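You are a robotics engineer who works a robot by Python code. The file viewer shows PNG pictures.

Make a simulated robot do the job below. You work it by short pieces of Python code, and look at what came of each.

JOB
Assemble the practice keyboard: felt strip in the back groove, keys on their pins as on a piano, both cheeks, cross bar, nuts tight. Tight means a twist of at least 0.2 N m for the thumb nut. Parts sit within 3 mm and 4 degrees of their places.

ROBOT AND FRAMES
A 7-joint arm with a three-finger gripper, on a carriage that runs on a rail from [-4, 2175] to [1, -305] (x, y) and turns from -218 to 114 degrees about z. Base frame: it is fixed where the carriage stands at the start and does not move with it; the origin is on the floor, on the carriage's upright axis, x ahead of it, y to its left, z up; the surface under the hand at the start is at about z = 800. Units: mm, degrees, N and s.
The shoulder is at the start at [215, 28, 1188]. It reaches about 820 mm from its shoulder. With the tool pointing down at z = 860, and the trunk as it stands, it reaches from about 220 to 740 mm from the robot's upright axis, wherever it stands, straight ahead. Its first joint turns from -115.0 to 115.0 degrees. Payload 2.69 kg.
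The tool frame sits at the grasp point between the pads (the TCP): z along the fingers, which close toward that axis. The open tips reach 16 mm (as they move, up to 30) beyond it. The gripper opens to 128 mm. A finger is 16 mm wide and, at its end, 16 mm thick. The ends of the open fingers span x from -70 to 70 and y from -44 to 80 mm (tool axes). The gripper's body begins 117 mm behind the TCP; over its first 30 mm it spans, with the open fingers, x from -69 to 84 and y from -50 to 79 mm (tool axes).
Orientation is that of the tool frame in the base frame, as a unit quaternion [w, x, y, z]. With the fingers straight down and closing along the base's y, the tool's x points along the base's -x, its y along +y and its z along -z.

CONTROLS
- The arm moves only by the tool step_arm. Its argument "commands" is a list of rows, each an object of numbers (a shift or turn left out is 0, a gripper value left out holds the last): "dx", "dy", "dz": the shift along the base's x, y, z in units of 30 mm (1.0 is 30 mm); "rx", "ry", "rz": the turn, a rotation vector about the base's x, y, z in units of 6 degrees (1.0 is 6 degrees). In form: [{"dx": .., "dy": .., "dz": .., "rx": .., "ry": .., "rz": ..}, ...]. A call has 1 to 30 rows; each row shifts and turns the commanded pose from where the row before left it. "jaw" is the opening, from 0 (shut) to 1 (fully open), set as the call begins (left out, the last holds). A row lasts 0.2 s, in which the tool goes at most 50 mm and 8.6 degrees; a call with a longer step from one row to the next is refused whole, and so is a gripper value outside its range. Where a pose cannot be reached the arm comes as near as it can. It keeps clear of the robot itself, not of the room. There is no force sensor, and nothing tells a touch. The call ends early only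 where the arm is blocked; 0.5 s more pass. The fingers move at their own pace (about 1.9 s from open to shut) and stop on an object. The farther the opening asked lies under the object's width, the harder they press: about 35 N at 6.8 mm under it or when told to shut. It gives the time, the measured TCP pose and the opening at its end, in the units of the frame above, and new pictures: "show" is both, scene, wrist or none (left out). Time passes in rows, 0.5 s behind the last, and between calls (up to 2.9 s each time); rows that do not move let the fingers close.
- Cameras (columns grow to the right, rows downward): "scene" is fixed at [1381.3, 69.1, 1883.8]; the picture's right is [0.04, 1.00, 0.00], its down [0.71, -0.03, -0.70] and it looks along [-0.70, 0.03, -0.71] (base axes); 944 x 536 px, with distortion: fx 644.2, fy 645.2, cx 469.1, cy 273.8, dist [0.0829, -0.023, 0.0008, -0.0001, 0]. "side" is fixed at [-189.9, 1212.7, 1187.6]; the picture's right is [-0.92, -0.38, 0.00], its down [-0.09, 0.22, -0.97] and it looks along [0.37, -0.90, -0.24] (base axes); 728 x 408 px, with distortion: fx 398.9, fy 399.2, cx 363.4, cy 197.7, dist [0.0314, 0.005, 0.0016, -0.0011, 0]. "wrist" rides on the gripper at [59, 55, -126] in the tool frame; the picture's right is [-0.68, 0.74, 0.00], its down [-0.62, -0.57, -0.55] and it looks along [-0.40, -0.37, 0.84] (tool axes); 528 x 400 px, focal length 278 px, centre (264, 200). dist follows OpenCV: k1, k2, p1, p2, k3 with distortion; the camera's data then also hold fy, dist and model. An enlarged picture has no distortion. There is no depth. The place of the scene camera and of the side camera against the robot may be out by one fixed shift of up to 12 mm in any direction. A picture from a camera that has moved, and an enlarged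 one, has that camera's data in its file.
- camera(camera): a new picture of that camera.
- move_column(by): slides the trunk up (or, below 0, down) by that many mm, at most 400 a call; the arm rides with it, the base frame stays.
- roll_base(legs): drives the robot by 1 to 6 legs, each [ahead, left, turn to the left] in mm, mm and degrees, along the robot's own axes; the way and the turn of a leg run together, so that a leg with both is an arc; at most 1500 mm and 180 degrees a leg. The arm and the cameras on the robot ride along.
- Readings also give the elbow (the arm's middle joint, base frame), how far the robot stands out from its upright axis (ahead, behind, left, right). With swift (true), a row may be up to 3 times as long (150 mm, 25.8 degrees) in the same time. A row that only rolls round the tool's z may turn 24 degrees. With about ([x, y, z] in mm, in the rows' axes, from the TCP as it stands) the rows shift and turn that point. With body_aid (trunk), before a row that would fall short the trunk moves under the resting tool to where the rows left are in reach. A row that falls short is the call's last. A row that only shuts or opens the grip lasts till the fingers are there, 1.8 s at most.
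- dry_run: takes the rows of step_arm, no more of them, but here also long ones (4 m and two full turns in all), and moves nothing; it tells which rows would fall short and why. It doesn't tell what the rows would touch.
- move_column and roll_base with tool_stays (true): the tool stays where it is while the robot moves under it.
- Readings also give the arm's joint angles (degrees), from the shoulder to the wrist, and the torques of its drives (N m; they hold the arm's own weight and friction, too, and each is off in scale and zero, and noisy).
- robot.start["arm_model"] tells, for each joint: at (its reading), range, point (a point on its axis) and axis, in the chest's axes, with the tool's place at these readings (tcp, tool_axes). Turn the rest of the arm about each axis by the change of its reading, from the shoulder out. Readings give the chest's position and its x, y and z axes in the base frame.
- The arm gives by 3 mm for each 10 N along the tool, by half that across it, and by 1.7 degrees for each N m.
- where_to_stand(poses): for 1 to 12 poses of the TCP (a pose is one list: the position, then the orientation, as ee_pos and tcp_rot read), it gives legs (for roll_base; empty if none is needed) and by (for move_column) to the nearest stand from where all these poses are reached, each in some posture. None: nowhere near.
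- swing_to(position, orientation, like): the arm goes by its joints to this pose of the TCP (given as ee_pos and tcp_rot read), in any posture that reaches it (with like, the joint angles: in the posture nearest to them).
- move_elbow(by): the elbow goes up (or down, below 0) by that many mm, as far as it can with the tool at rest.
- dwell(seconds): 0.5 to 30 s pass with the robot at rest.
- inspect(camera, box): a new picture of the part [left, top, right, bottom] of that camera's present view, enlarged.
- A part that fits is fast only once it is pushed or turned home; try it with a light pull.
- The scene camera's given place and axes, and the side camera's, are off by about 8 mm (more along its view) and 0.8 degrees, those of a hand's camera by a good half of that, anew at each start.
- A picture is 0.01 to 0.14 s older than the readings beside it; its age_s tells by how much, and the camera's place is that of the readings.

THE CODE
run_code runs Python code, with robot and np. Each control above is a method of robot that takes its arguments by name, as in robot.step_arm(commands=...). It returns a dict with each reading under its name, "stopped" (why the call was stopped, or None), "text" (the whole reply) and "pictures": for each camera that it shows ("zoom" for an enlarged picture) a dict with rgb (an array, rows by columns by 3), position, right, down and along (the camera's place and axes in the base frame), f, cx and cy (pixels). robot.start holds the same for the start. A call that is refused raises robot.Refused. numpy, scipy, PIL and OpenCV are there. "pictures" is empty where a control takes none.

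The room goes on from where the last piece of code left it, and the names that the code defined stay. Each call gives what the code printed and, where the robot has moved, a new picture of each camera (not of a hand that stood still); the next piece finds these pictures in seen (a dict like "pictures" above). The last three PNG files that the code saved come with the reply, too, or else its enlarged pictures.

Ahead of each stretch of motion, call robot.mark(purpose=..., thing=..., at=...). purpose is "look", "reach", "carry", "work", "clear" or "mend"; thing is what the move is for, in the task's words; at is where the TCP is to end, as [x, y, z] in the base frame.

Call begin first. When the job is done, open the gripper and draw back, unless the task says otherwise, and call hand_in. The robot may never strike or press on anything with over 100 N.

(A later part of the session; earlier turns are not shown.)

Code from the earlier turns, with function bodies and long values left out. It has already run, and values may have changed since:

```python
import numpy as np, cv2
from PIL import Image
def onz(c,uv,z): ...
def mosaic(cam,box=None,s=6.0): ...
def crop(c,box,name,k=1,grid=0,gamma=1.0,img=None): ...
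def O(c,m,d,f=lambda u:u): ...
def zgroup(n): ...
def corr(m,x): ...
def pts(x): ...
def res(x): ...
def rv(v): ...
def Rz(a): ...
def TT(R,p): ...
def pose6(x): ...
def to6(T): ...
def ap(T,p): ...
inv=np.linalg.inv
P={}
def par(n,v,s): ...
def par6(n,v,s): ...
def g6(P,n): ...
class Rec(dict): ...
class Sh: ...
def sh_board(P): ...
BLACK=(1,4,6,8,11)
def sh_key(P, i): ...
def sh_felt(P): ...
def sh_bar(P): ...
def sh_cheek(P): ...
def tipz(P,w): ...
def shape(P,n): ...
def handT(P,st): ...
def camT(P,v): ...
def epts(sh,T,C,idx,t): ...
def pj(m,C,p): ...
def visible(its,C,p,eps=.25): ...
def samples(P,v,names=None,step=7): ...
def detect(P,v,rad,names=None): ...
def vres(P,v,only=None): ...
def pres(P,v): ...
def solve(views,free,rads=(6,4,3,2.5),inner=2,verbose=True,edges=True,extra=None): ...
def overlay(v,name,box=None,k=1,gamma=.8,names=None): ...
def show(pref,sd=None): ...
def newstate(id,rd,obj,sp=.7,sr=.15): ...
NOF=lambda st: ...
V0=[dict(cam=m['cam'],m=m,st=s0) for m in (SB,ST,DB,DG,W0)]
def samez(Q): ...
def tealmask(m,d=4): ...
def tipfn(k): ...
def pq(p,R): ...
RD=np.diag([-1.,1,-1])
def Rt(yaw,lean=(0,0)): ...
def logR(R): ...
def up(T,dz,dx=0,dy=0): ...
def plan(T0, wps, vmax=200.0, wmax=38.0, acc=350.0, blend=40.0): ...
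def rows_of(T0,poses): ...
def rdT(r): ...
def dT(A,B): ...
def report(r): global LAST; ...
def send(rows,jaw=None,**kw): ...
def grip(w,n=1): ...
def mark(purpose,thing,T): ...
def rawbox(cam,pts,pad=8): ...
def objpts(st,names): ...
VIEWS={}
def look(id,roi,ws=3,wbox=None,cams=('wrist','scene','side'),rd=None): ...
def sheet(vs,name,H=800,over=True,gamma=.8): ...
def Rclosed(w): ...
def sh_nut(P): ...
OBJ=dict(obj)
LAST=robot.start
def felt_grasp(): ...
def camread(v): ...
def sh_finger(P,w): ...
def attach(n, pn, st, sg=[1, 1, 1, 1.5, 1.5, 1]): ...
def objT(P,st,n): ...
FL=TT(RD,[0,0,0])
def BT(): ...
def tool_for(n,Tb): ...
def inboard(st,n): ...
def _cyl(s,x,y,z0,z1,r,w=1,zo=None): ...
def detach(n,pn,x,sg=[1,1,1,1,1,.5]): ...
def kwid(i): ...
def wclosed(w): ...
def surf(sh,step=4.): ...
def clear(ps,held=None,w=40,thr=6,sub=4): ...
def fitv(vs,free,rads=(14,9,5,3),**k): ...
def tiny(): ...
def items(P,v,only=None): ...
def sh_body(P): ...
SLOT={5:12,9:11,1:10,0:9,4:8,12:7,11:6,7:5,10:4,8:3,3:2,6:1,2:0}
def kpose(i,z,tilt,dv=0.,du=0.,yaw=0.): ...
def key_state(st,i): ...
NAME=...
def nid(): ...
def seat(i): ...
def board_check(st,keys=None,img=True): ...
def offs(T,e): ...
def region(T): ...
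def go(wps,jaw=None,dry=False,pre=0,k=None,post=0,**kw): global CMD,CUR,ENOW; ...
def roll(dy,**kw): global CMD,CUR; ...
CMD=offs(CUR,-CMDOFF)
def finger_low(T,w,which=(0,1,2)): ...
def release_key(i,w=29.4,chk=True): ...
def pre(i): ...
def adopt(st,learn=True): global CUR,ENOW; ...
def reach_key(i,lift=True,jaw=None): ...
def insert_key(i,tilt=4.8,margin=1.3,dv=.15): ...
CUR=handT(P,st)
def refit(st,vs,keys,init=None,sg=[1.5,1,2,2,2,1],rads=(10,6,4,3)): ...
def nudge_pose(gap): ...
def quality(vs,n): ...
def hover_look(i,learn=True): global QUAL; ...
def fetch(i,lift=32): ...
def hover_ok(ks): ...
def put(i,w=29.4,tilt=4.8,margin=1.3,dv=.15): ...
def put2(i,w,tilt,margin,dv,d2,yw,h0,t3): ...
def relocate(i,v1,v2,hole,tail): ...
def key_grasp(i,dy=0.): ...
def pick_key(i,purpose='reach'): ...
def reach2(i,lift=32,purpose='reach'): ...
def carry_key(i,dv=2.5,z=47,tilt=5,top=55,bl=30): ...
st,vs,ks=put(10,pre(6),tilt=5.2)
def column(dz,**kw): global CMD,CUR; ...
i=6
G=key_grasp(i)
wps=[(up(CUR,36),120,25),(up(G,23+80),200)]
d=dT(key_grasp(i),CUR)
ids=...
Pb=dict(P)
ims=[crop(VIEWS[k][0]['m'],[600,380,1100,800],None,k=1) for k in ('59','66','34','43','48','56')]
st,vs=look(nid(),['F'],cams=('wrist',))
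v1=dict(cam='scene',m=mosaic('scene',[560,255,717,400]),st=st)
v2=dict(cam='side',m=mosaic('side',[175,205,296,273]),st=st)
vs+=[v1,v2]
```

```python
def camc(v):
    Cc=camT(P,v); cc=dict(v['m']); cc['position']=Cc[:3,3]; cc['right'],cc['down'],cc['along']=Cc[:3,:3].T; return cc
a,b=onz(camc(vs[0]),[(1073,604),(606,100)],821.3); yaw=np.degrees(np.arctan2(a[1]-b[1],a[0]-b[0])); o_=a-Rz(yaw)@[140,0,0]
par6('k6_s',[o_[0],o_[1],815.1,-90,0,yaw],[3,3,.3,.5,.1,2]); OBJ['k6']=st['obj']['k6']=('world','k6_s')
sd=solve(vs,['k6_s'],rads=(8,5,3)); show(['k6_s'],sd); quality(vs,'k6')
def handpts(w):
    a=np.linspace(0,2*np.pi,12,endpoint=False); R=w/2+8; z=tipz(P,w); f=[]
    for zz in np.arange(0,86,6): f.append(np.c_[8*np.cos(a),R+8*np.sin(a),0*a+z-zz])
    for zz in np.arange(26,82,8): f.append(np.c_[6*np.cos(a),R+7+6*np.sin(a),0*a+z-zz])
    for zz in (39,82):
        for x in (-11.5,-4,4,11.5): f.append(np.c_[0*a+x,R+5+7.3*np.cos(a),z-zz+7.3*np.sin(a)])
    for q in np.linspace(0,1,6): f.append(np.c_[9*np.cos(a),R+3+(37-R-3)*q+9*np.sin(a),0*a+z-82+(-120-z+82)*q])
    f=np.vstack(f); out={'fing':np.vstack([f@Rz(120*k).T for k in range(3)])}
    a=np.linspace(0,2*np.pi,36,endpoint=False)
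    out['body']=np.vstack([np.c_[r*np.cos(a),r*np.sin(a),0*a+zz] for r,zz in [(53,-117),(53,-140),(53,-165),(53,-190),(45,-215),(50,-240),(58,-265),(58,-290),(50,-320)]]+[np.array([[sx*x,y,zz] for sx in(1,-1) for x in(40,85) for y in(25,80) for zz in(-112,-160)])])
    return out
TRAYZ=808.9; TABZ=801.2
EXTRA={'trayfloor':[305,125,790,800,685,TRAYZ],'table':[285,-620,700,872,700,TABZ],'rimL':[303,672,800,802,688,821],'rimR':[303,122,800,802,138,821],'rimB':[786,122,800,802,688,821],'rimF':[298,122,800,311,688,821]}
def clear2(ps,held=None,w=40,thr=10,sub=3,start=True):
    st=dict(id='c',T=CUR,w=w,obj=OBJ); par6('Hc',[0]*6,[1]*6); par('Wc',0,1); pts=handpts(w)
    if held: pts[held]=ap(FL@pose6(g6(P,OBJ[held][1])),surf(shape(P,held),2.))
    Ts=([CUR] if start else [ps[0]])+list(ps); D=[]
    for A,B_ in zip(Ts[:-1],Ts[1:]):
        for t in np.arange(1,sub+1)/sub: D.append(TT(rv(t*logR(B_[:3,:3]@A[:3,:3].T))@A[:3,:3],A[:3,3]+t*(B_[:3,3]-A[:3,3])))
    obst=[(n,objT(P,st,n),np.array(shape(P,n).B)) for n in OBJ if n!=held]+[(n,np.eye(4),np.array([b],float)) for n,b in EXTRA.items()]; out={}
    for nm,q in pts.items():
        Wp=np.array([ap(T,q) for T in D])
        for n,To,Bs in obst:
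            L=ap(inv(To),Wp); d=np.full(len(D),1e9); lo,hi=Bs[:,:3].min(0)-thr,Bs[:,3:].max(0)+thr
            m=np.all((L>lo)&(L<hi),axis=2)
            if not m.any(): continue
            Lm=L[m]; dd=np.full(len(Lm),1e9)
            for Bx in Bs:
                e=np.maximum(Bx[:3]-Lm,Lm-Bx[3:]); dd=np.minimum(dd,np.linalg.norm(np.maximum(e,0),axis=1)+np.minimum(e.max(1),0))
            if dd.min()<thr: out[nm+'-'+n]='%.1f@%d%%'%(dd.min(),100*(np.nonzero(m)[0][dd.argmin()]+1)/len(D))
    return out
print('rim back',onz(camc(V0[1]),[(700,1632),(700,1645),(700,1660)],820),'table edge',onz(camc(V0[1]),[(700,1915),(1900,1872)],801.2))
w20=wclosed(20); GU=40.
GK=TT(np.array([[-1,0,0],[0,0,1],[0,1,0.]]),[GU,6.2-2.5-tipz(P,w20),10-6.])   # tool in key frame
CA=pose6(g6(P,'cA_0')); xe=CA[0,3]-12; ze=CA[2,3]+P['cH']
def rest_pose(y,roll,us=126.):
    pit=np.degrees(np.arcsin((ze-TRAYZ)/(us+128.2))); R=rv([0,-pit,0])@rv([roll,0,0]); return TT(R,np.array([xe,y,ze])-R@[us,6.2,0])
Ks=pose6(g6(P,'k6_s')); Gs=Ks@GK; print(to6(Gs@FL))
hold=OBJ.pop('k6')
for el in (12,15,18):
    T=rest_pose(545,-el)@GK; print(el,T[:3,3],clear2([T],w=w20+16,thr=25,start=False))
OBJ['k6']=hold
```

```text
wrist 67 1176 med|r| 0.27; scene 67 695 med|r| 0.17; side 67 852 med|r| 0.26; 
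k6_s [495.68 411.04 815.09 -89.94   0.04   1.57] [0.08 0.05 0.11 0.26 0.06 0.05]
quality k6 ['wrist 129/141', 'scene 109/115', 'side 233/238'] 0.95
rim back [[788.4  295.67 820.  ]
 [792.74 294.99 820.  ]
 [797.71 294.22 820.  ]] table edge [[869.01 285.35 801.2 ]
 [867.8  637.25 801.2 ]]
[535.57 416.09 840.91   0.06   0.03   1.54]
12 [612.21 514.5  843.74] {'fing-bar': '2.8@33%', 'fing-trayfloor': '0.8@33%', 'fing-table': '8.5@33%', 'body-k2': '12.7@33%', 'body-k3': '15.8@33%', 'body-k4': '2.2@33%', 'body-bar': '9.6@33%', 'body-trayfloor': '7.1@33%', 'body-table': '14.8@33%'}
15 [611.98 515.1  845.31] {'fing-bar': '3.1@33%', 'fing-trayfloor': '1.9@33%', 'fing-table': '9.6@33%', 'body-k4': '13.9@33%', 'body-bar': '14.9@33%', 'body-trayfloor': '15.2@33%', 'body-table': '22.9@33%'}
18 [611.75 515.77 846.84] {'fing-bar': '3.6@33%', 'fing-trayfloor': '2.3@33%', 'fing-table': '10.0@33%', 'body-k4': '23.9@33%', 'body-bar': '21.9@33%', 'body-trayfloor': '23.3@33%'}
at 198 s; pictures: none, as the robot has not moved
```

```python
GU=37.; GK=TT(np.array([[-1,0,0],[0,0,1],[0,1,0.]]),[GU,6.2-2.2-tipz(P,w20),10-6.]); Gs=Ks@GK
mark('mend',NAME[6],Gs)
go([(up(Gs,30),60,10),(up(Gs,17),40)],jaw=w20+13,k=.5)
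st,vs=look(nid(),['F'],cams=('wrist',)); fitv(vs,[]); adopt(st); print(dT(Gs,CUR))
go([(up(Gs,12),30,3),(Gs,25)],acc=120); grip(0,2)
st,vs=look(nid(),['F','k6'],cams=('wrist','scene'))
par6('k6_1',g6(P,'k6_s'),[2,2,.5,2,.3,2]); st['obj']['k6']=('world','k6_1'); sd=fitv(vs,['k6_1']); adopt(st); attach('k6','k6_h',st); h0=g6(P,'k6_h'); print('moved',g6(P,'k6_1')-g6(P,'k6_s'),'in hand',h0)
go([(up(CUR,50),45)],acc=80,k=.5)
assert LAST['grip_width']>25
st,vs=look(nid(),['F','k6']); sd=fitv(vs,['k6_h']); adopt(st); print('slip',g6(P,'k6_h')-h0); quality(vs,'k6')
Tr=rest_pose(555,-15)@inv(FL@pose6(g6(P,'k6_h')))
wps=[(up(Tr,45),150,20),(up(Tr,9),50)]; ps=plan(CUR,wps,acc=150); print(clear2(ps,held='k6',w=w20,thr=14)); go(wps,acc=150,dry=True); tiny()
```

```text
6 rows t 199.2 pos [529.1, 413.0, 855.2] rd-est [-3.47 -3.01 -2.41  0.29  0.09  0.17] w 44.8 q [-21.5, 1.9, 39.4, 114.0, -7.2, 30.8, 9.5] tq [-0.46, -0.14, -13.01, -2.58, 0.02, -0.12, -0.08] 
wrist 68 815 med|r| 0.30; 
true-aim [-1.67 -2.41 -1.41  0.1   0.06  0.21] true-cmd [ 0.91  3.05  0.79  0.08 -0.37  0.17]
[  1.67   2.41 -15.59  -0.1   -0.06  -0.21]
5 rows t 200.6 pos [532.6, 418.1, 840.3] rd-est [ 0.03  2.09 -0.31  0.17  0.09  0.17] w 44.8 q [-21.8, 1.9, 42.3, 113.0, -6.5, 28.6, 10.4] tq [-0.73, -0.59, -12.65, -3.54, -0.07, 0.0, -0.07] 
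t 201.7 pos [532.7, 418.2, 840.2] rd-est [ 0.13  2.19 -0.41  0.17  0.09  0.17] w 31.4 q [-21.8, 1.9, 42.3, 113.0, -6.4, 28.6, 10.3] tq [-0.65, -0.35, -13.14, -2.8, -0.09, -0.16, -0.05] 
wrist 69 677 med|r| 0.29; scene 69 702 med|r| 0.25; 
true-aim [0.85 1.68 0.09 0.16 0.03 0.14] true-cmd [ 2.23  5.48  1.29  0.21 -0.36  0.26]
moved [ 1.97  1.3   0.82 -3.37 -0.28 -0.04] in hand [-35.9   -4.39 -24.8  -93.53  -0.32  -0.21]
9 rows t 203.8 pos [532.0, 417.7, 889.8] rd-est [-1.42  0.01 -0.9   0.01  0.06  0.03] w 31.4 q [-21.3, 1.2, 34.5, 112.4, -9.3, 38.5, 8.2] tq [-0.49, -0.3, -11.99, -3.3, 0.0, -0.11, -0.1] 
wrist 70 1054 med|r| 0.29; scene 70 523 med|r| 0.15; side 70 803 med|r| 0.27; 
true-aim [-0.19 -0.01 -0.59 -0.02 -0.04  0.02] true-cmd [ 1.92  5.19  0.79  0.13 -0.41  0.23]
slip [-0.52  0.36 -0.86  3.1   0.3   0.15]
quality k6 ['wrist 91/99', 'scene 126/128', 'side 204/226'] 0.93
{'k6-cA': '8.9@100%', 'k6-trayfloor': '9.0@100%'}
22 rows; every row is in reach
at 204 s; pictures: scene, wrist, side, a.png
```

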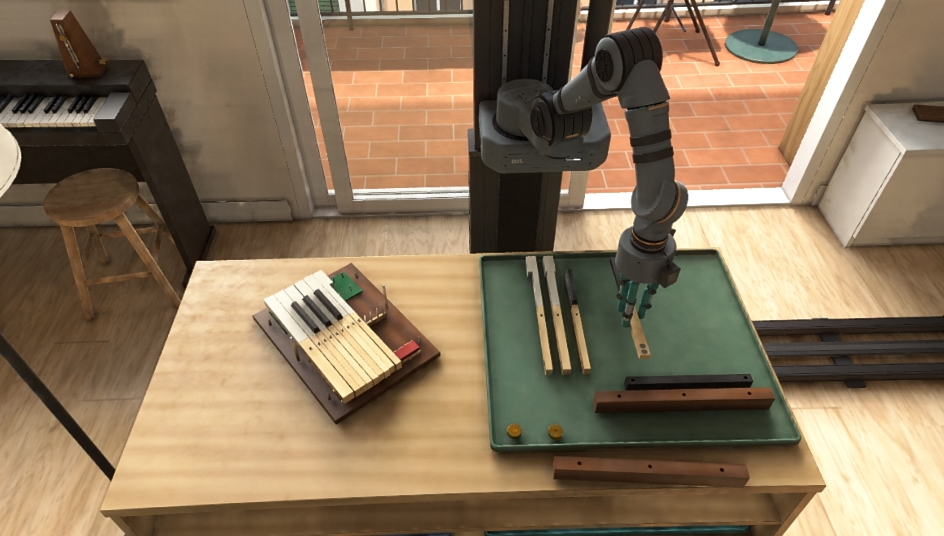

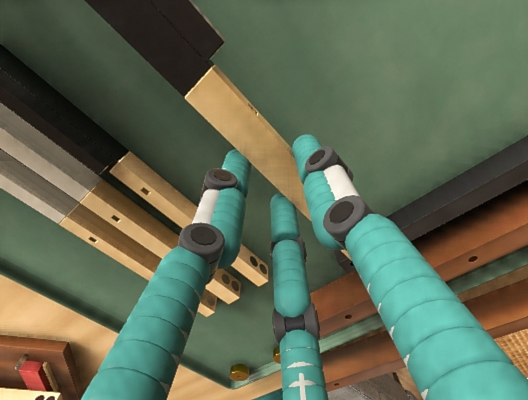

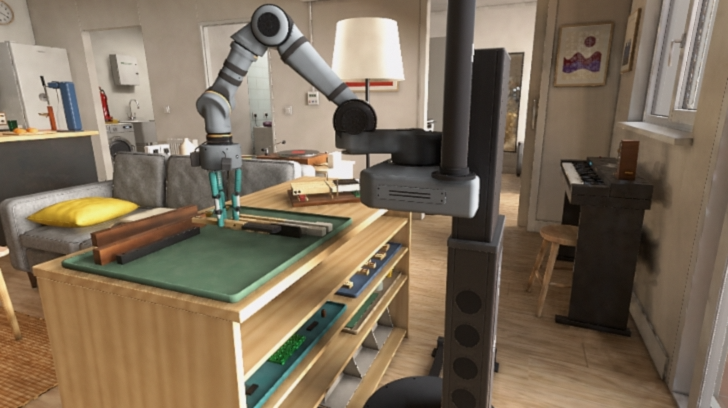

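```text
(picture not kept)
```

```python
mark('mend',NAME[6],Tr)
go(wps,acc=150)
assert LAST['grip_width']>25
st,vs=look(nid(),['F','k6'],cams=('wrist','scene','side'))
sd=fitv(vs,['k6_h'],rads=(20,14,9,5,3)); adopt(st); print(g6(P,'k6_h')); quality(vs,'k6')
def rest_state(st):
    K=objT(P,st,'k6'); f=ap(K,[-128.2,6.2,0]); a=ap(K,[126,6.2,0]); print('front low',f-[0,0,TRAYZ],'tail',a-[xe,0,ze],'roll',np.degrees(np.arcsin(K[2,1])))
rest_state(st)
overlay(vs[0],'a.png',k=.6); overlay(vs[2],'b.png',k=1.2)
```

```text
22 rows t 208.5 pos [608.2, 524.7, 854.8] rd-est [-0.26 -0.5   1.18 -0.    0.26 -0.21] w 31.4 q [2.6, -6.0, 80.4, 85.6, 66.0, 88.7, -109.9] tq [-1.14, -0.4, -15.56, -2.3, 0.54, 1.72, -0.03] 
wrist 71 263 med|r| 0.21; scene 71 569 med|r| 0.19; side 71 562 med|r| 0.24; 
true-aim [-1.31  0.12  1.22 -0.1   0.29 -0.23] true-cmd [ 0.65  5.15  2.42  0.01 -0.1  -0.06]
[-36.53  -4.19 -25.91 -90.27  -0.01   0.12]
quality k6 ['wrist 98/101', 'scene 204/232', 'side 227/240'] 0.92
front low [445.92 555.8   10.39] tail [ -1.32 555.06   9.87] roll -14.78763891646182
at 208 s; pictures: scene, wrist, side, a.png, b.png
```

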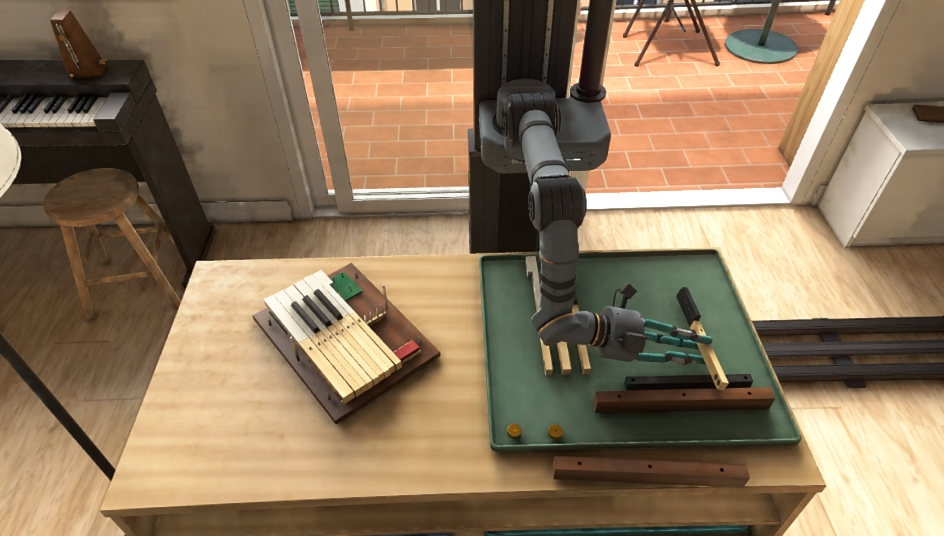

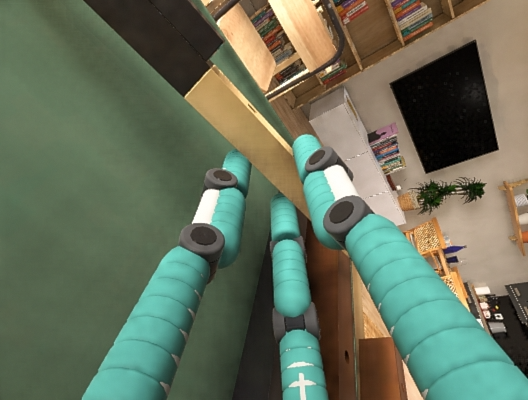

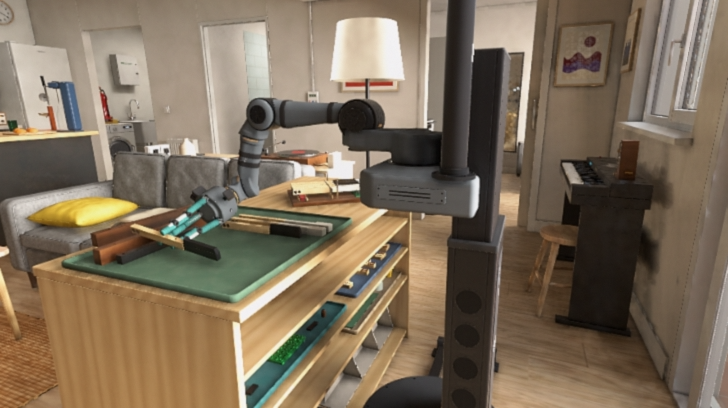

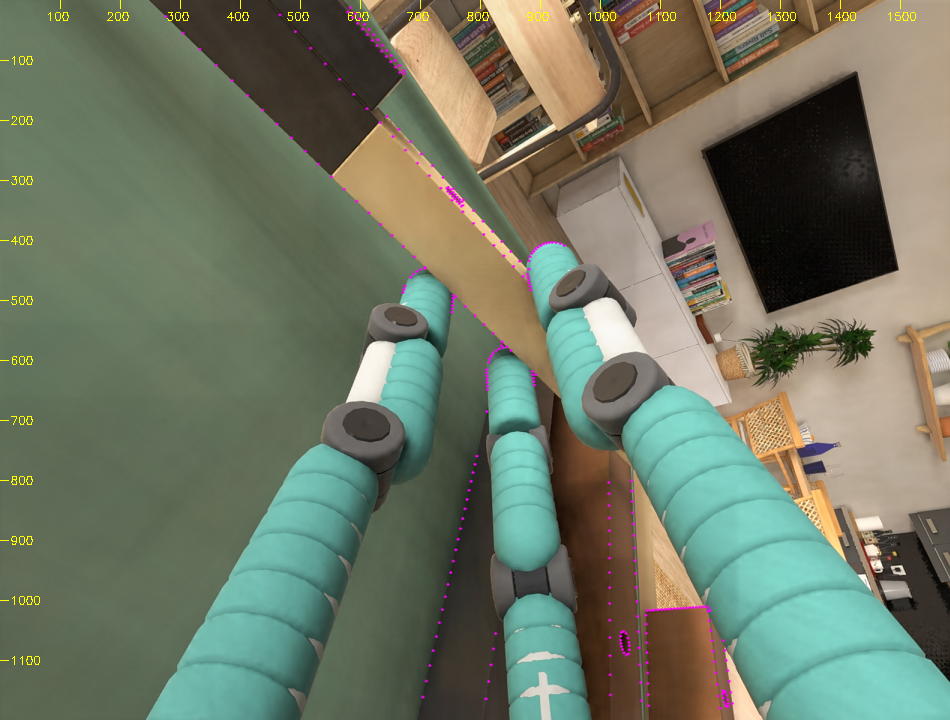

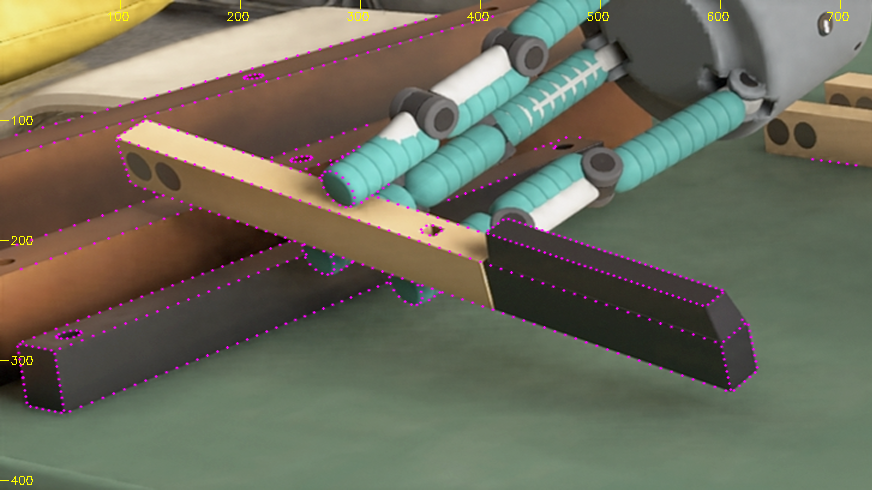

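```python
Tr=rest_pose(555.4,-14.5)@inv(FL@pose6(g6(P,'k6_h')))
go([(Tr,15)],acc=80,k=.8)
st,vs=look(nid(),['F','k6'],wbox=[0,0,528,267]); sd=fitv(vs,['k6_h']); adopt(st,False); rest_state(st)
K=objT(P,st,'k6'); assert ap(K,[-128.2,6.2,0])[2]-TRAYZ<2 and ap(K,[126,6.2,0])[2]-ze<2
grip(w20+16)
Kr=rest_pose(555.4,0); par6('k6_r',to6(Kr),[2,3,1,5,1,2]); OBJ['k6']=('world','k6_r')
st,vs=look(nid(),['F','k6'],wbox=[0,0,528,267]); sd=fitv(vs,['k6_r']); adopt(st,False); rest_state(st); quality(vs,'k6'); show(['k6_r'])
overlay(vs[2],'a.png',k=1.4)
```

```text
5 rows t 209.6 pos [607.3, 526.4, 844.0] rd-est [-1.29  1.11 -0.55  0.07  0.09 -0.18] w 31.4 q [2.6, -5.9, 83.1, 82.5, 65.6, 89.5, -110.0] tq [-0.34, -0.34, -14.91, -2.09, 0.35, 1.24, 0.02] 
wrist 72 141 med|r| 0.33; scene 72 591 med|r| 0.21; side 72 536 med|r| 0.22; 
true-aim [-0.04  0.25  0.22  0.1   0.16 -0.13] true-cmd [ 0.77  5.39  2.49  0.12  0.02 -0.16]
front low [447.24 556.15   0.57] tail [ -0.02 555.37   0.17] roll -14.338027885168023
t 210.4 pos [607.7, 526.9, 843.7] rd-est [-0.85  1.35 -1.07  0.13 -0.07 -0.05] w 48.0 q [2.6, -5.9, 83.4, 82.2, 65.6, 89.6, -110.1] tq [-0.97, -0.53, -15.48, -1.91, 0.44, 1.56, -0.01] 
wrist 73 197 med|r| 0.33; scene 73 586 med|r| 0.26; side 73 550 med|r| 0.26; 
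true-aim [ 0.04 -0.03 -1.45  0.11 -0.09 -0.02] true-cmd [ 0.81  5.36  1.04  0.23 -0.07 -0.18]
front low [446.63 556.12  -0.06] tail [ -0.7  555.46   0.01] roll 0.09548231838902947
quality k6 ['wrist 102/129', 'scene 210/221', 'side 222/244'] 0.90
k6_r [573.45 549.59 827.45   0.1   -8.35  -0.14]
at 211 s; pictures: scene, wrist, side, a.png
```

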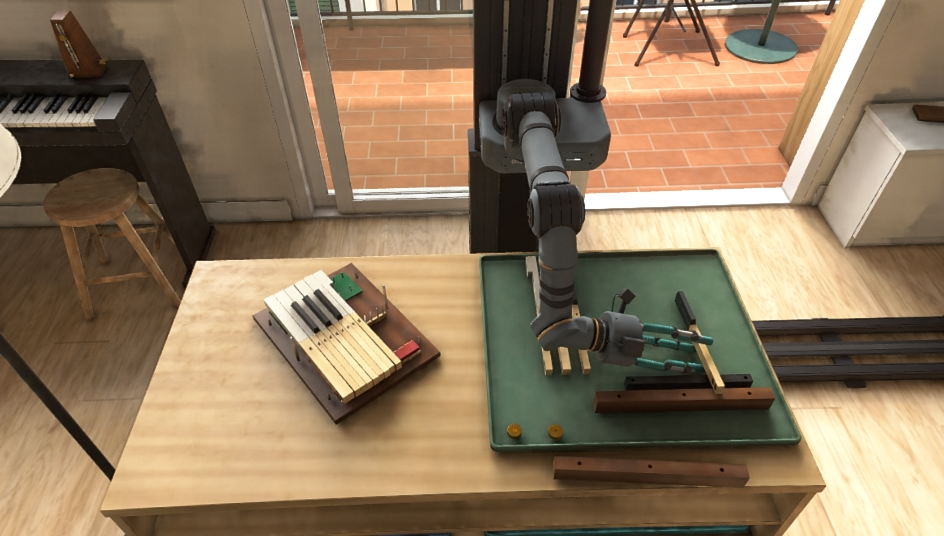

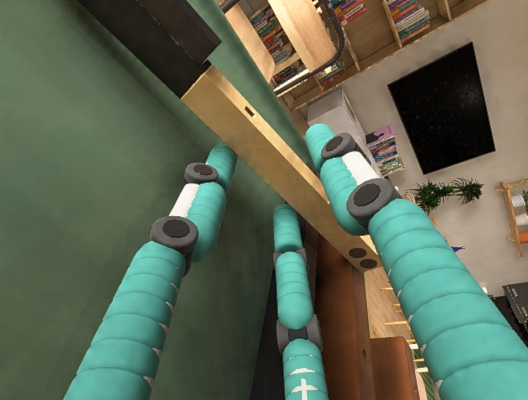

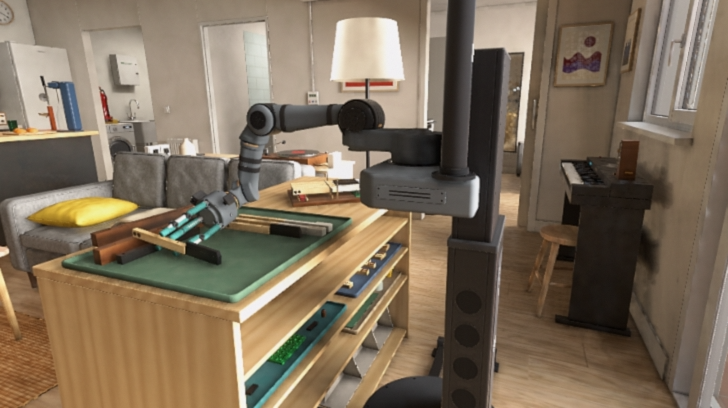

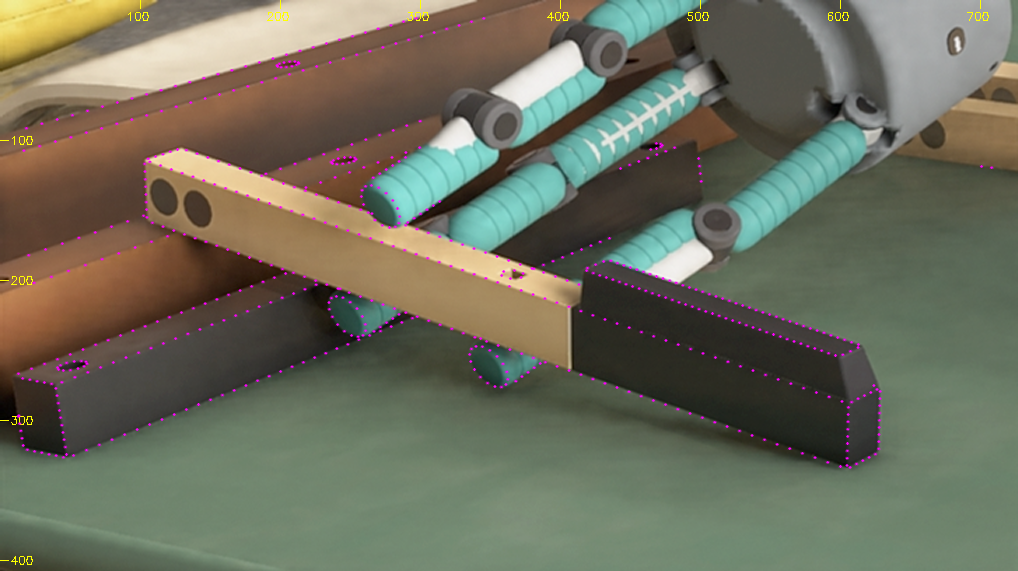

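```python
def key_grasp(i,lean=5.):
    ov,gu=(12.6,52.) if i in BLACK else (13.5,42.)
    K=pose6(g6(P,OBJ['k%d'%i][1])); w=kwid(i); R=Rclosed(w); off=R-8-w/2
    return K@TT(rv([0,lean,0]),[gu,-off,P['kH']-ov])@TT(RD,[0,0,tipz(P,2*(R-8))])
G=key_grasp(6); T1=up(CUR,0.6,0,-17); T2=up(CUR,40,0,-34)
wps=[(T1,25,3),(up(T1,6,0,-10),50,8),(T2,80,20),(up(G,62),150,25),(up(G,22),60)]
ps=plan(CUR,wps,acc=200); print(clear2(ps,w=48,thr=6),len(ps)); go(wps,acc=200,dry=True)
print(clear2(ps[6:],w=48,thr=8,start=False))
```

```text
{'fing-k6': '2.7@3%', 'fing-trayfloor': '0.4@1%'} 26
26 rows; every row is in reach
{}
at 211 s; pictures: scene, wrist, side
```

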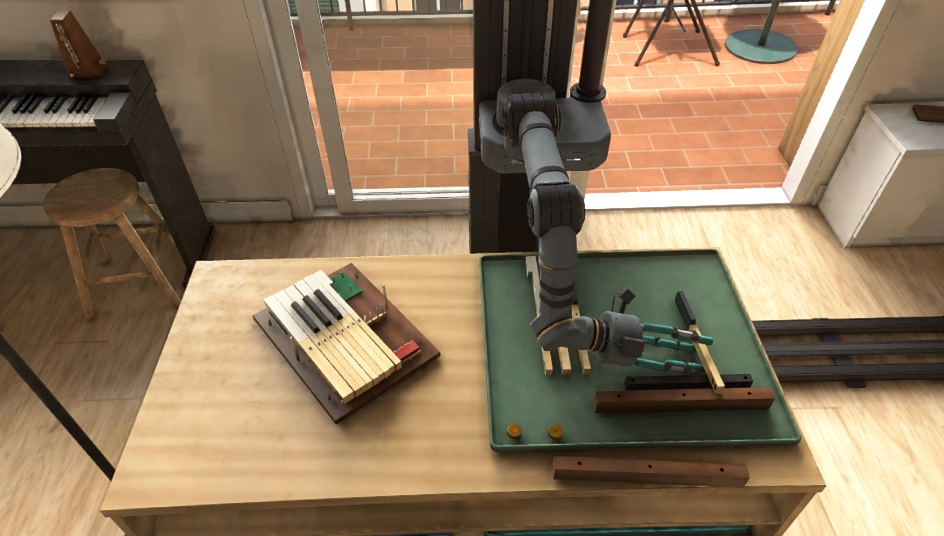

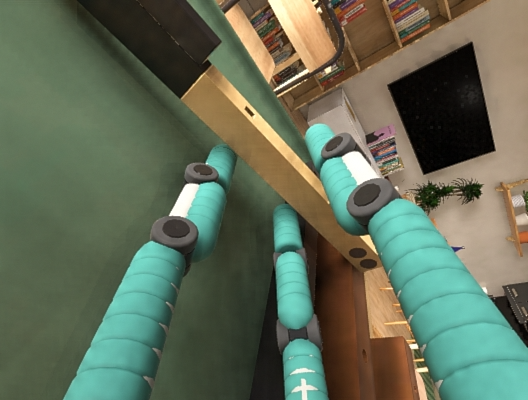

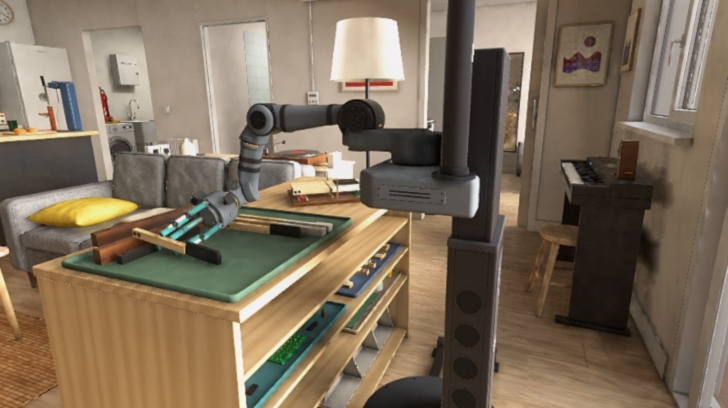

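```python
mark('mend',NAME[6],G); go(wps,acc=200,k=0)
st,vs=look(nid(),['F','k6'],wbox=[0,0,528,267]); sd=fitv(vs,['k6_r']); adopt(st); g=quality(vs,'k6'); show(['k6_r']); assert g>.7
def pick_key(i,purpose='reach',lift=48):
    n='k%d'%i; G=key_grasp(i); mark(purpose,NAME[i],G); p0=OBJ[n][1]
    go([(up(G,16.5),40,3),(G,35)],acc=150); grip(0,2)
    st,vs=look(nid(),['F',n],cams=('wrist','scene'),wbox=[0,0,528,267])
    par6(n+'_1',g6(P,p0),[2,2,.5,1,.3,2]); st['obj'][n]=('world',n+'_1')
    sd=fitv(vs,[n+'_1']); adopt(st); attach(n,n+'_h',st); h0=g6(P,n+'_h'); print('key moved',g6(P,n+'_1')-g6(P,p0),'in hand',h0)
    w0=LAST['grip_width']; assert abs(w0-wclosed(kwid(i)))<2
    mark('carry',NAME[i],tool_for(n,kpose(i,25,5))); go([(up(CUR,lift),45)],acc=80,k=.5)
    assert abs(LAST['grip_width']-w0)<1.5,'lost'
    st,vs=look(nid(),['F',n],wbox=[0,0,528,267]); sd=fitv(vs,[n+'_h']); adopt(st); d=g6(P,n+'_h')-h0; print('slip',d); g=quality(vs,n)
    assert abs(d[4])<.8 and abs(d[2])<1.2 and g>.55,'slip'
    return st,vs
st,vs=pick_key(6,'mend',lift=45); tiny()
```

```text
26 rows t 216.1 pos [620.6, 546.1, 892.1] rd-est [-1.53  1.44 -1.06  0.03  0.03 -0.09] w 48.0 q [-27.8, -1.9, 54.2, 68.5, -19.2, 63.8, 13.8] tq [-0.56, -0.48, -16.14, -5.18, -0.02, -0.15, -0.02] 
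wrist 74 429 med|r| 0.29; scene 74 566 med|r| 0.26; side 74 685 med|r| 0.28; 
true-aim [-0.2   0.16  0.12 -0.09  0.09 -0.06] true-cmd [ 1.25  5.24  1.8  -0.02 -0.19  0.02]
quality k6 ['wrist 128/142', 'scene 181/190', 'side 214/235'] 0.92
k6_r [573.27 549.66 827.46   0.33  -8.34  -0.12] 
5 rows t 217.4 pos [622.2, 544.3, 870.3] rd-est [ 0.24 -0.29 -0.85 -0.21  0.02 -0.13] w 48.0 q [-27.9, -1.8, 56.5, 69.4, -18.1, 59.9, 15.1] tq [-1.17, -0.58, -16.78, -4.14, -0.03, -0.24, -0.01] 
t 218.8 pos [622.3, 544.0, 870.3] rd-est [ 0.34 -0.59 -0.85  0.14 -0.1  -0.12] w 21.6 q [-27.7, -1.8, 56.2, 70.1, -17.4, 59.1, 15.0] tq [-0.9, 0.2, -16.56, -4.62, -0.1, -0.21, -0.06] 
wrist 75 314 med|r| 0.27; scene 75 556 med|r| 0.21; 
true-aim [-0.03 -0.31 -0.66  0.07 -0.12 -0.14] true-cmd [ 1.28  4.88  1.11  0.08 -0.33 -0.1 ]
key moved [-0.01 -0.18 -0.17  0.15 -0.05 -0.13] in hand [-51.22   4.69 -40.22   0.07  -4.93   0.02]
8 rows t 220.6 pos [622.5, 545.6, 915.1] rd-est [ 0.57  1.31 -0.39  0.06  0.02  0.02] w 21.6 q [-27.4, -2.1, 52.0, 67.2, -20.0, 67.5, 12.1] tq [-0.68, -0.54, -16.21, -5.7, -0.15, -0.06, -0.1] 
wrist 76 414 med|r| 0.31; scene 76 370 med|r| 0.22; side 76 716 med|r| 0.30; 
true-aim [ 1.53  0.68 -0.7   0.03  0.11  0.08] true-cmd [ 2.84  5.64  0.6   0.09 -0.2   0.02]
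slip [ 0.04  0.06  0.08  0.14 -0.06 -0.05]
quality k6 ['wrist 95/116', 'scene 186/192', 'side 206/232'] 0.90
at 221 s; pictures: scene, wrist, side, a.png
```

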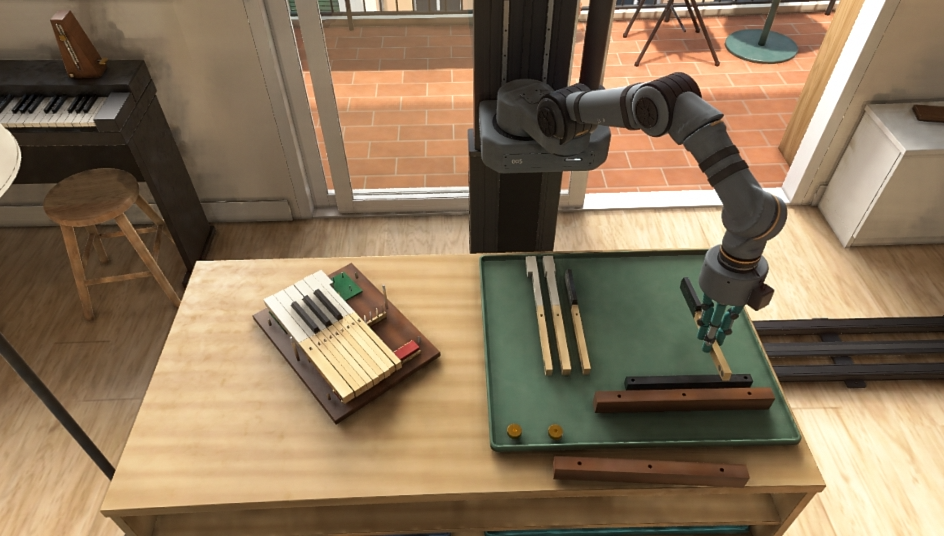

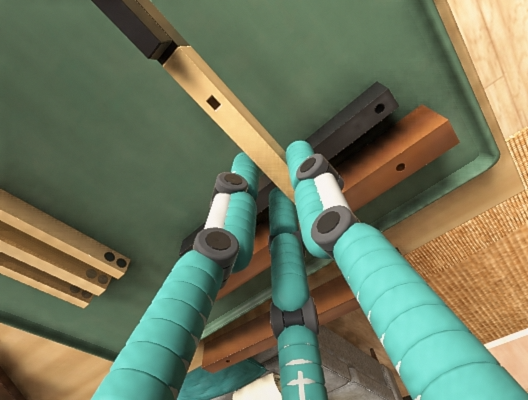

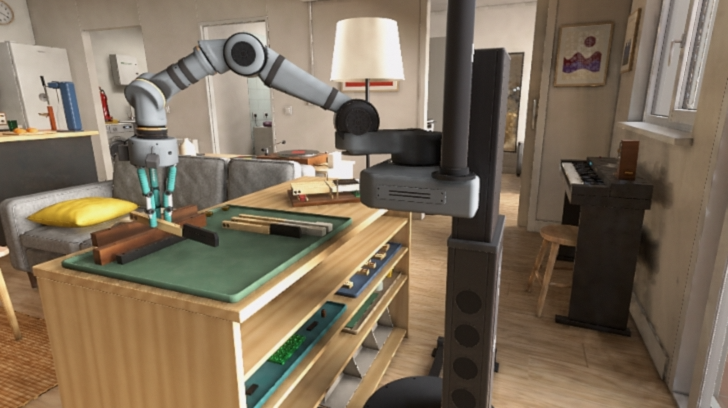

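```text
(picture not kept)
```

```python
st,vs,ks=carry_key(6); hover_ok(ks)
st,vs,ks=put(6,pre(3),tilt=5.2)
```

```text
clear {'k6-board': '8.0@100%', 'k6-k10': '5.0@100%'} 26
26 rows t 226.3 pos [549.1, -97.3, 903.4] rd-est [ 0.79 -2.04 -0.74 -0.01 -0.05 -0.26] w 21.6 q [31.1, 4.6, 46.0, 82.9, -16.0, 59.5, -88.8] tq [-1.06, -0.7, -15.34, -4.51, -0.11, 0.04, -0.05] 
wrist 77 1217 med|r| 0.32; scene 77 2326 med|r| 0.29; side 77 1141 med|r| 0.42; 
true-aim [ 0.84 -0.58 -0.02 -0.11 -0.1  -0.3 ] true-cmd [ 2.35  5.37  1.34  0.06 -0.36 -0.36]
in hand [-51.26   4.7  -40.12   0.13  -4.91  -0.07]
k6 hole du 2.26 dv 1.64 z 46.97 | front dv 2.64 z 37.68 | tail dv 0.35 z 58.98 | roll -0.23 tilt 4.93 yaw -0.54
quality k6 ['wrist 101/118', 'scene 132/142', 'side 155/206'] 0.83
4 rows t 227.8 pos [546.7, -96.6, 894.3] rd-est [-2.19  0.97  0.11 -0.06  0.11  0.12] w 21.6 q [31.2, 4.7, 47.0, 83.6, -15.4, 57.5, -88.9] tq [-0.61, -0.72, -14.98, -4.1, 0.04, 0.23, -0.01] 
wrist 78 1192 med|r| 0.35; scene 78 2305 med|r| 0.29; side 78 883 med|r| 0.41; 
true-aim [-0.66  0.48  0.1  -0.31 -0.13  0.07] true-cmd [ 1.44  6.02  1.44 -0.22 -0.46 -0.2 ]
in hand [-51.22   4.65 -40.08  -0.02  -4.95  -0.06]
k6 hole du 0.75 dv 0.58 z 37.19 | front dv 0.45 z 27.87 | tail dv 0.75 z 49.25 | roll -0.48 tilt 4.95 yaw 0.05
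quality k6 ['wrist 108/118', 'scene 122/145', 'side 154/201'] 0.83
zf 23.078094337468592 yaw 0.17308129311434936
4 rows t 228.9 pos [548.5, -97.8, 879.7] rd-est [-0.03 -0.14 -0.65  0.31  0.23  0.16] w 21.6 q [31.5, 4.6, 49.2, 82.7, -14.7, 56.6, -89.5] tq [-0.66, -1.02, -15.02, -3.91, 0.21, 0.5, -0.01] 
wrist 79 1136 med|r| 0.35; scene 79 2249 med|r| 0.28; side 79 956 med|r| 0.37; 
true-aim [-0.34  0.5   0.42 -0.02  0.3   0.31] true-cmd [ 1.23  6.42  1.84 -0.14 -0.12  0.12]
in hand [-51.25   4.75 -40.07   0.28  -4.92  -0.04]
k6 hole du 0.61 dv 0.69 z 23.74 | front dv -0.21 z 14.48 | tail dv 1.85 z 35.71 | roll 0.47 tilt 4.92 yaw 0.50
quality k6 ['wrist 94/117', 'scene 95/103', 'side 155/200'] 0.82
t 229.7 pos [547.8, -96.3, 879.6] rd-est [-0.4   0.87 -1.17  0.4   0.08 -0.15] w 35.9 q [31.4, 4.6, 49.2, 82.9, -14.6, 56.5, -89.5] tq [-0.12, -0.6, -15.22, -4.63, -0.07, 0.09, -0.09] 
wrist 80 1165 med|r| 0.36; scene 80 2249 med|r| 0.29; side 80 1199 med|r| 0.50; 
true-aim [-0.1   1.12 -0.73  0.25 -0.04 -0.03] true-cmd [ 1.12  7.54  1.11  0.11 -0.16  0.09]
k6 hole du -0.38 dv 0.05 z 12.97 | front dv -0.42 z 13.12 | tail dv 0.66 z 12.78 | roll 0.11 tilt -0.08 yaw 0.25
quality k6 ['wrist 110/134', 'scene 59/107', 'side 133/196'] 0.69
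at 230 s; pictures: scene, wrist, side, a.png
```

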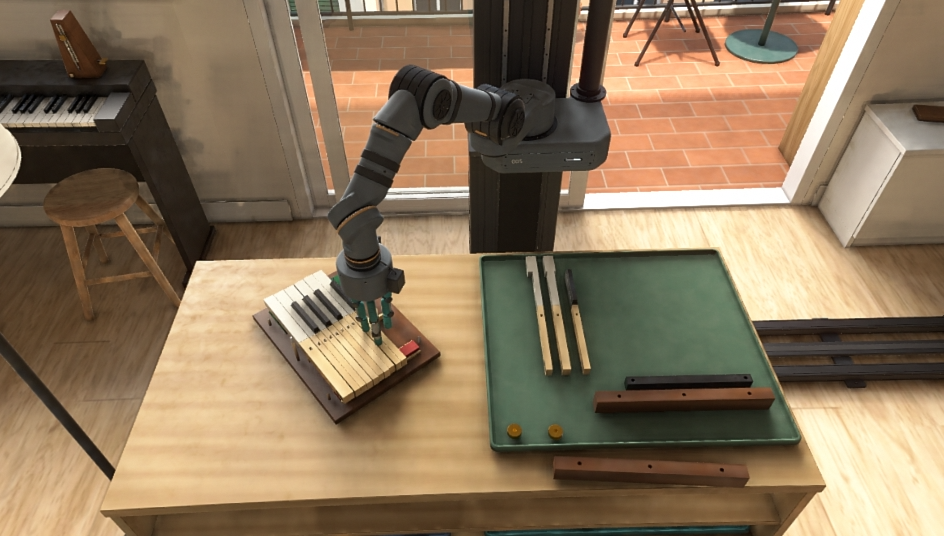

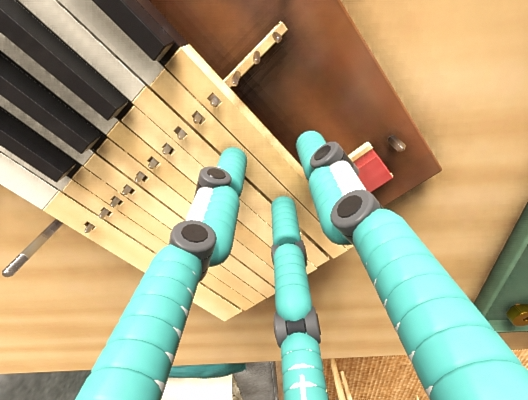

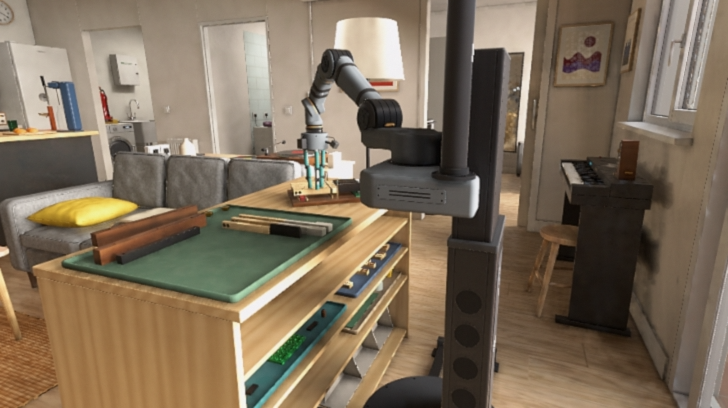

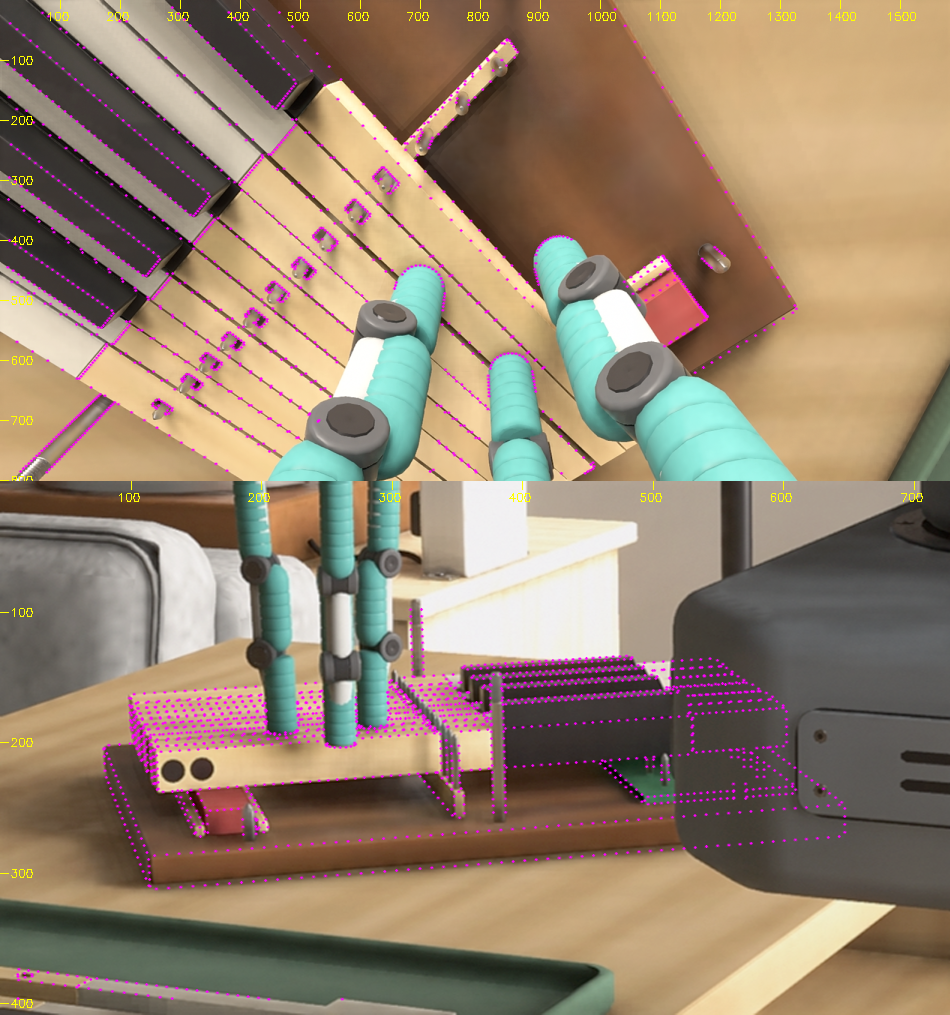

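```python
import inspect as _ins
print(CUR.round(1), LAST['grip_width'])
for i in (3,4,2): print(i,NAME[i],SLOT[i],pre(i),kwid(i),g6(P,OBJ['k%d'%i][1]))
reach2(3); st,vs=pick_key(3)
```

```text
[[ -0.8  -0.6  -0.  548.1]
 [ -0.6   0.8   0.  -96. ]
 [ -0.    0.   -1.  880. ]
 [  0.    0.    0.    1. ]] 35.9
3 D key 2 36.04405191241396 15.683038934310467 [495.16 280.76 808.9   -0.     0.     0.09]
4 C sharp key 1 34.89965861721061 12.424743962907963 [495.09 320.73 808.9   -0.    -0.     0.08]
2 low C key 0 34.89286646617335 12.419649849630016 [495.19 245.87 808.9   -0.    -0.     0.09]
clear {'F-k2': '4.4@100%', 'F-k3': '4.4@100%', 'F-k4': '7.5@100%', 'F-k7': '1.8@1%', 'F-k10': '2.0@1%', 'F-k6': '2.7@1%'}
16 rows t 233.2 pos [538.2, 275.3, 864.0] rd-est [-1.52 -0.24  0.04  0.11 -0.07 -0.09] w 35.9 q [-6.5, 3.5, 38.4, 113.3, -9.4, 38.6, -7.4] tq [-0.19, -0.25, -12.76, -2.59, 0.0, 0.07, -0.05] 
wrist 81 393 med|r| 0.23; 
true-aim [-0.61 -0.15  1.31 -0.04  0.02  0.06] true-cmd [ 1.36  5.5   2.36 -0.01 -0.21  0.05]
5 rows t 234.6 pos [540.8, 276.0, 842.4] rd-est [ 1.08  0.46 -2.06  0.12 -0.19  0.02] w 35.9 q [-6.6, 3.7, 42.2, 112.9, -8.1, 34.6, -6.5] tq [-0.93, -0.58, -12.84, -2.73, -0.01, 0.07, -0.01] 
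t 235.8 pos [540.8, 276.1, 842.3] rd-est [ 1.08  0.56 -2.16  0.12 -0.19  0.02] w 26.0 q [-6.6, 3.7, 42.2, 112.9, -8.1, 34.6, -6.5] tq [-0.33, -0.59, -12.66, -2.9, -0.1, 0.13, -0.07] 
wrist 82 347 med|r| 0.27; scene 82 451 med|r| 0.16; 
true-aim [ 1.25  0.54 -1.71 -0.   -0.11  0.05] true-cmd [ 2.8   6.09  0.26 -0.   -0.33  0.09]
key moved [-0.22  0.43  0.03 -0.06  0.01  0.03] in hand [-42.97   5.21 -37.63  -0.05  -4.89  -0.02]
9 rows t 237.9 pos [541.5, 276.4, 891.4] rd-est [ 0.53  0.31  0.65  0.12 -0.08 -0.03] w 26.0 q [-6.1, 2.9, 34.5, 112.1, -11.0, 44.6, -8.9] tq [-0.61, -0.33, -12.47, -3.26, 0.01, 0.05, -0.05] 
wrist 83 418 med|r| 0.30; scene 83 423 med|r| 0.18; side 83 1686 med|r| 0.44; 
true-aim [ 1.12 -0.31  1.14  0.04 -0.01  0.07] true-cmd [ 3.6   5.63  1.8   0.04 -0.3   0.13]
slip [ 0.05  0.03 -0.08  0.08 -0.1   0.01]
quality k3 ['wrist 81/98', 'scene 79/80', 'side 216/247'] 0.88
at 238 s; pictures: scene, wrist, side, 1661_zoom.png, 1662_zoom.png, 1663_zoom.png
```

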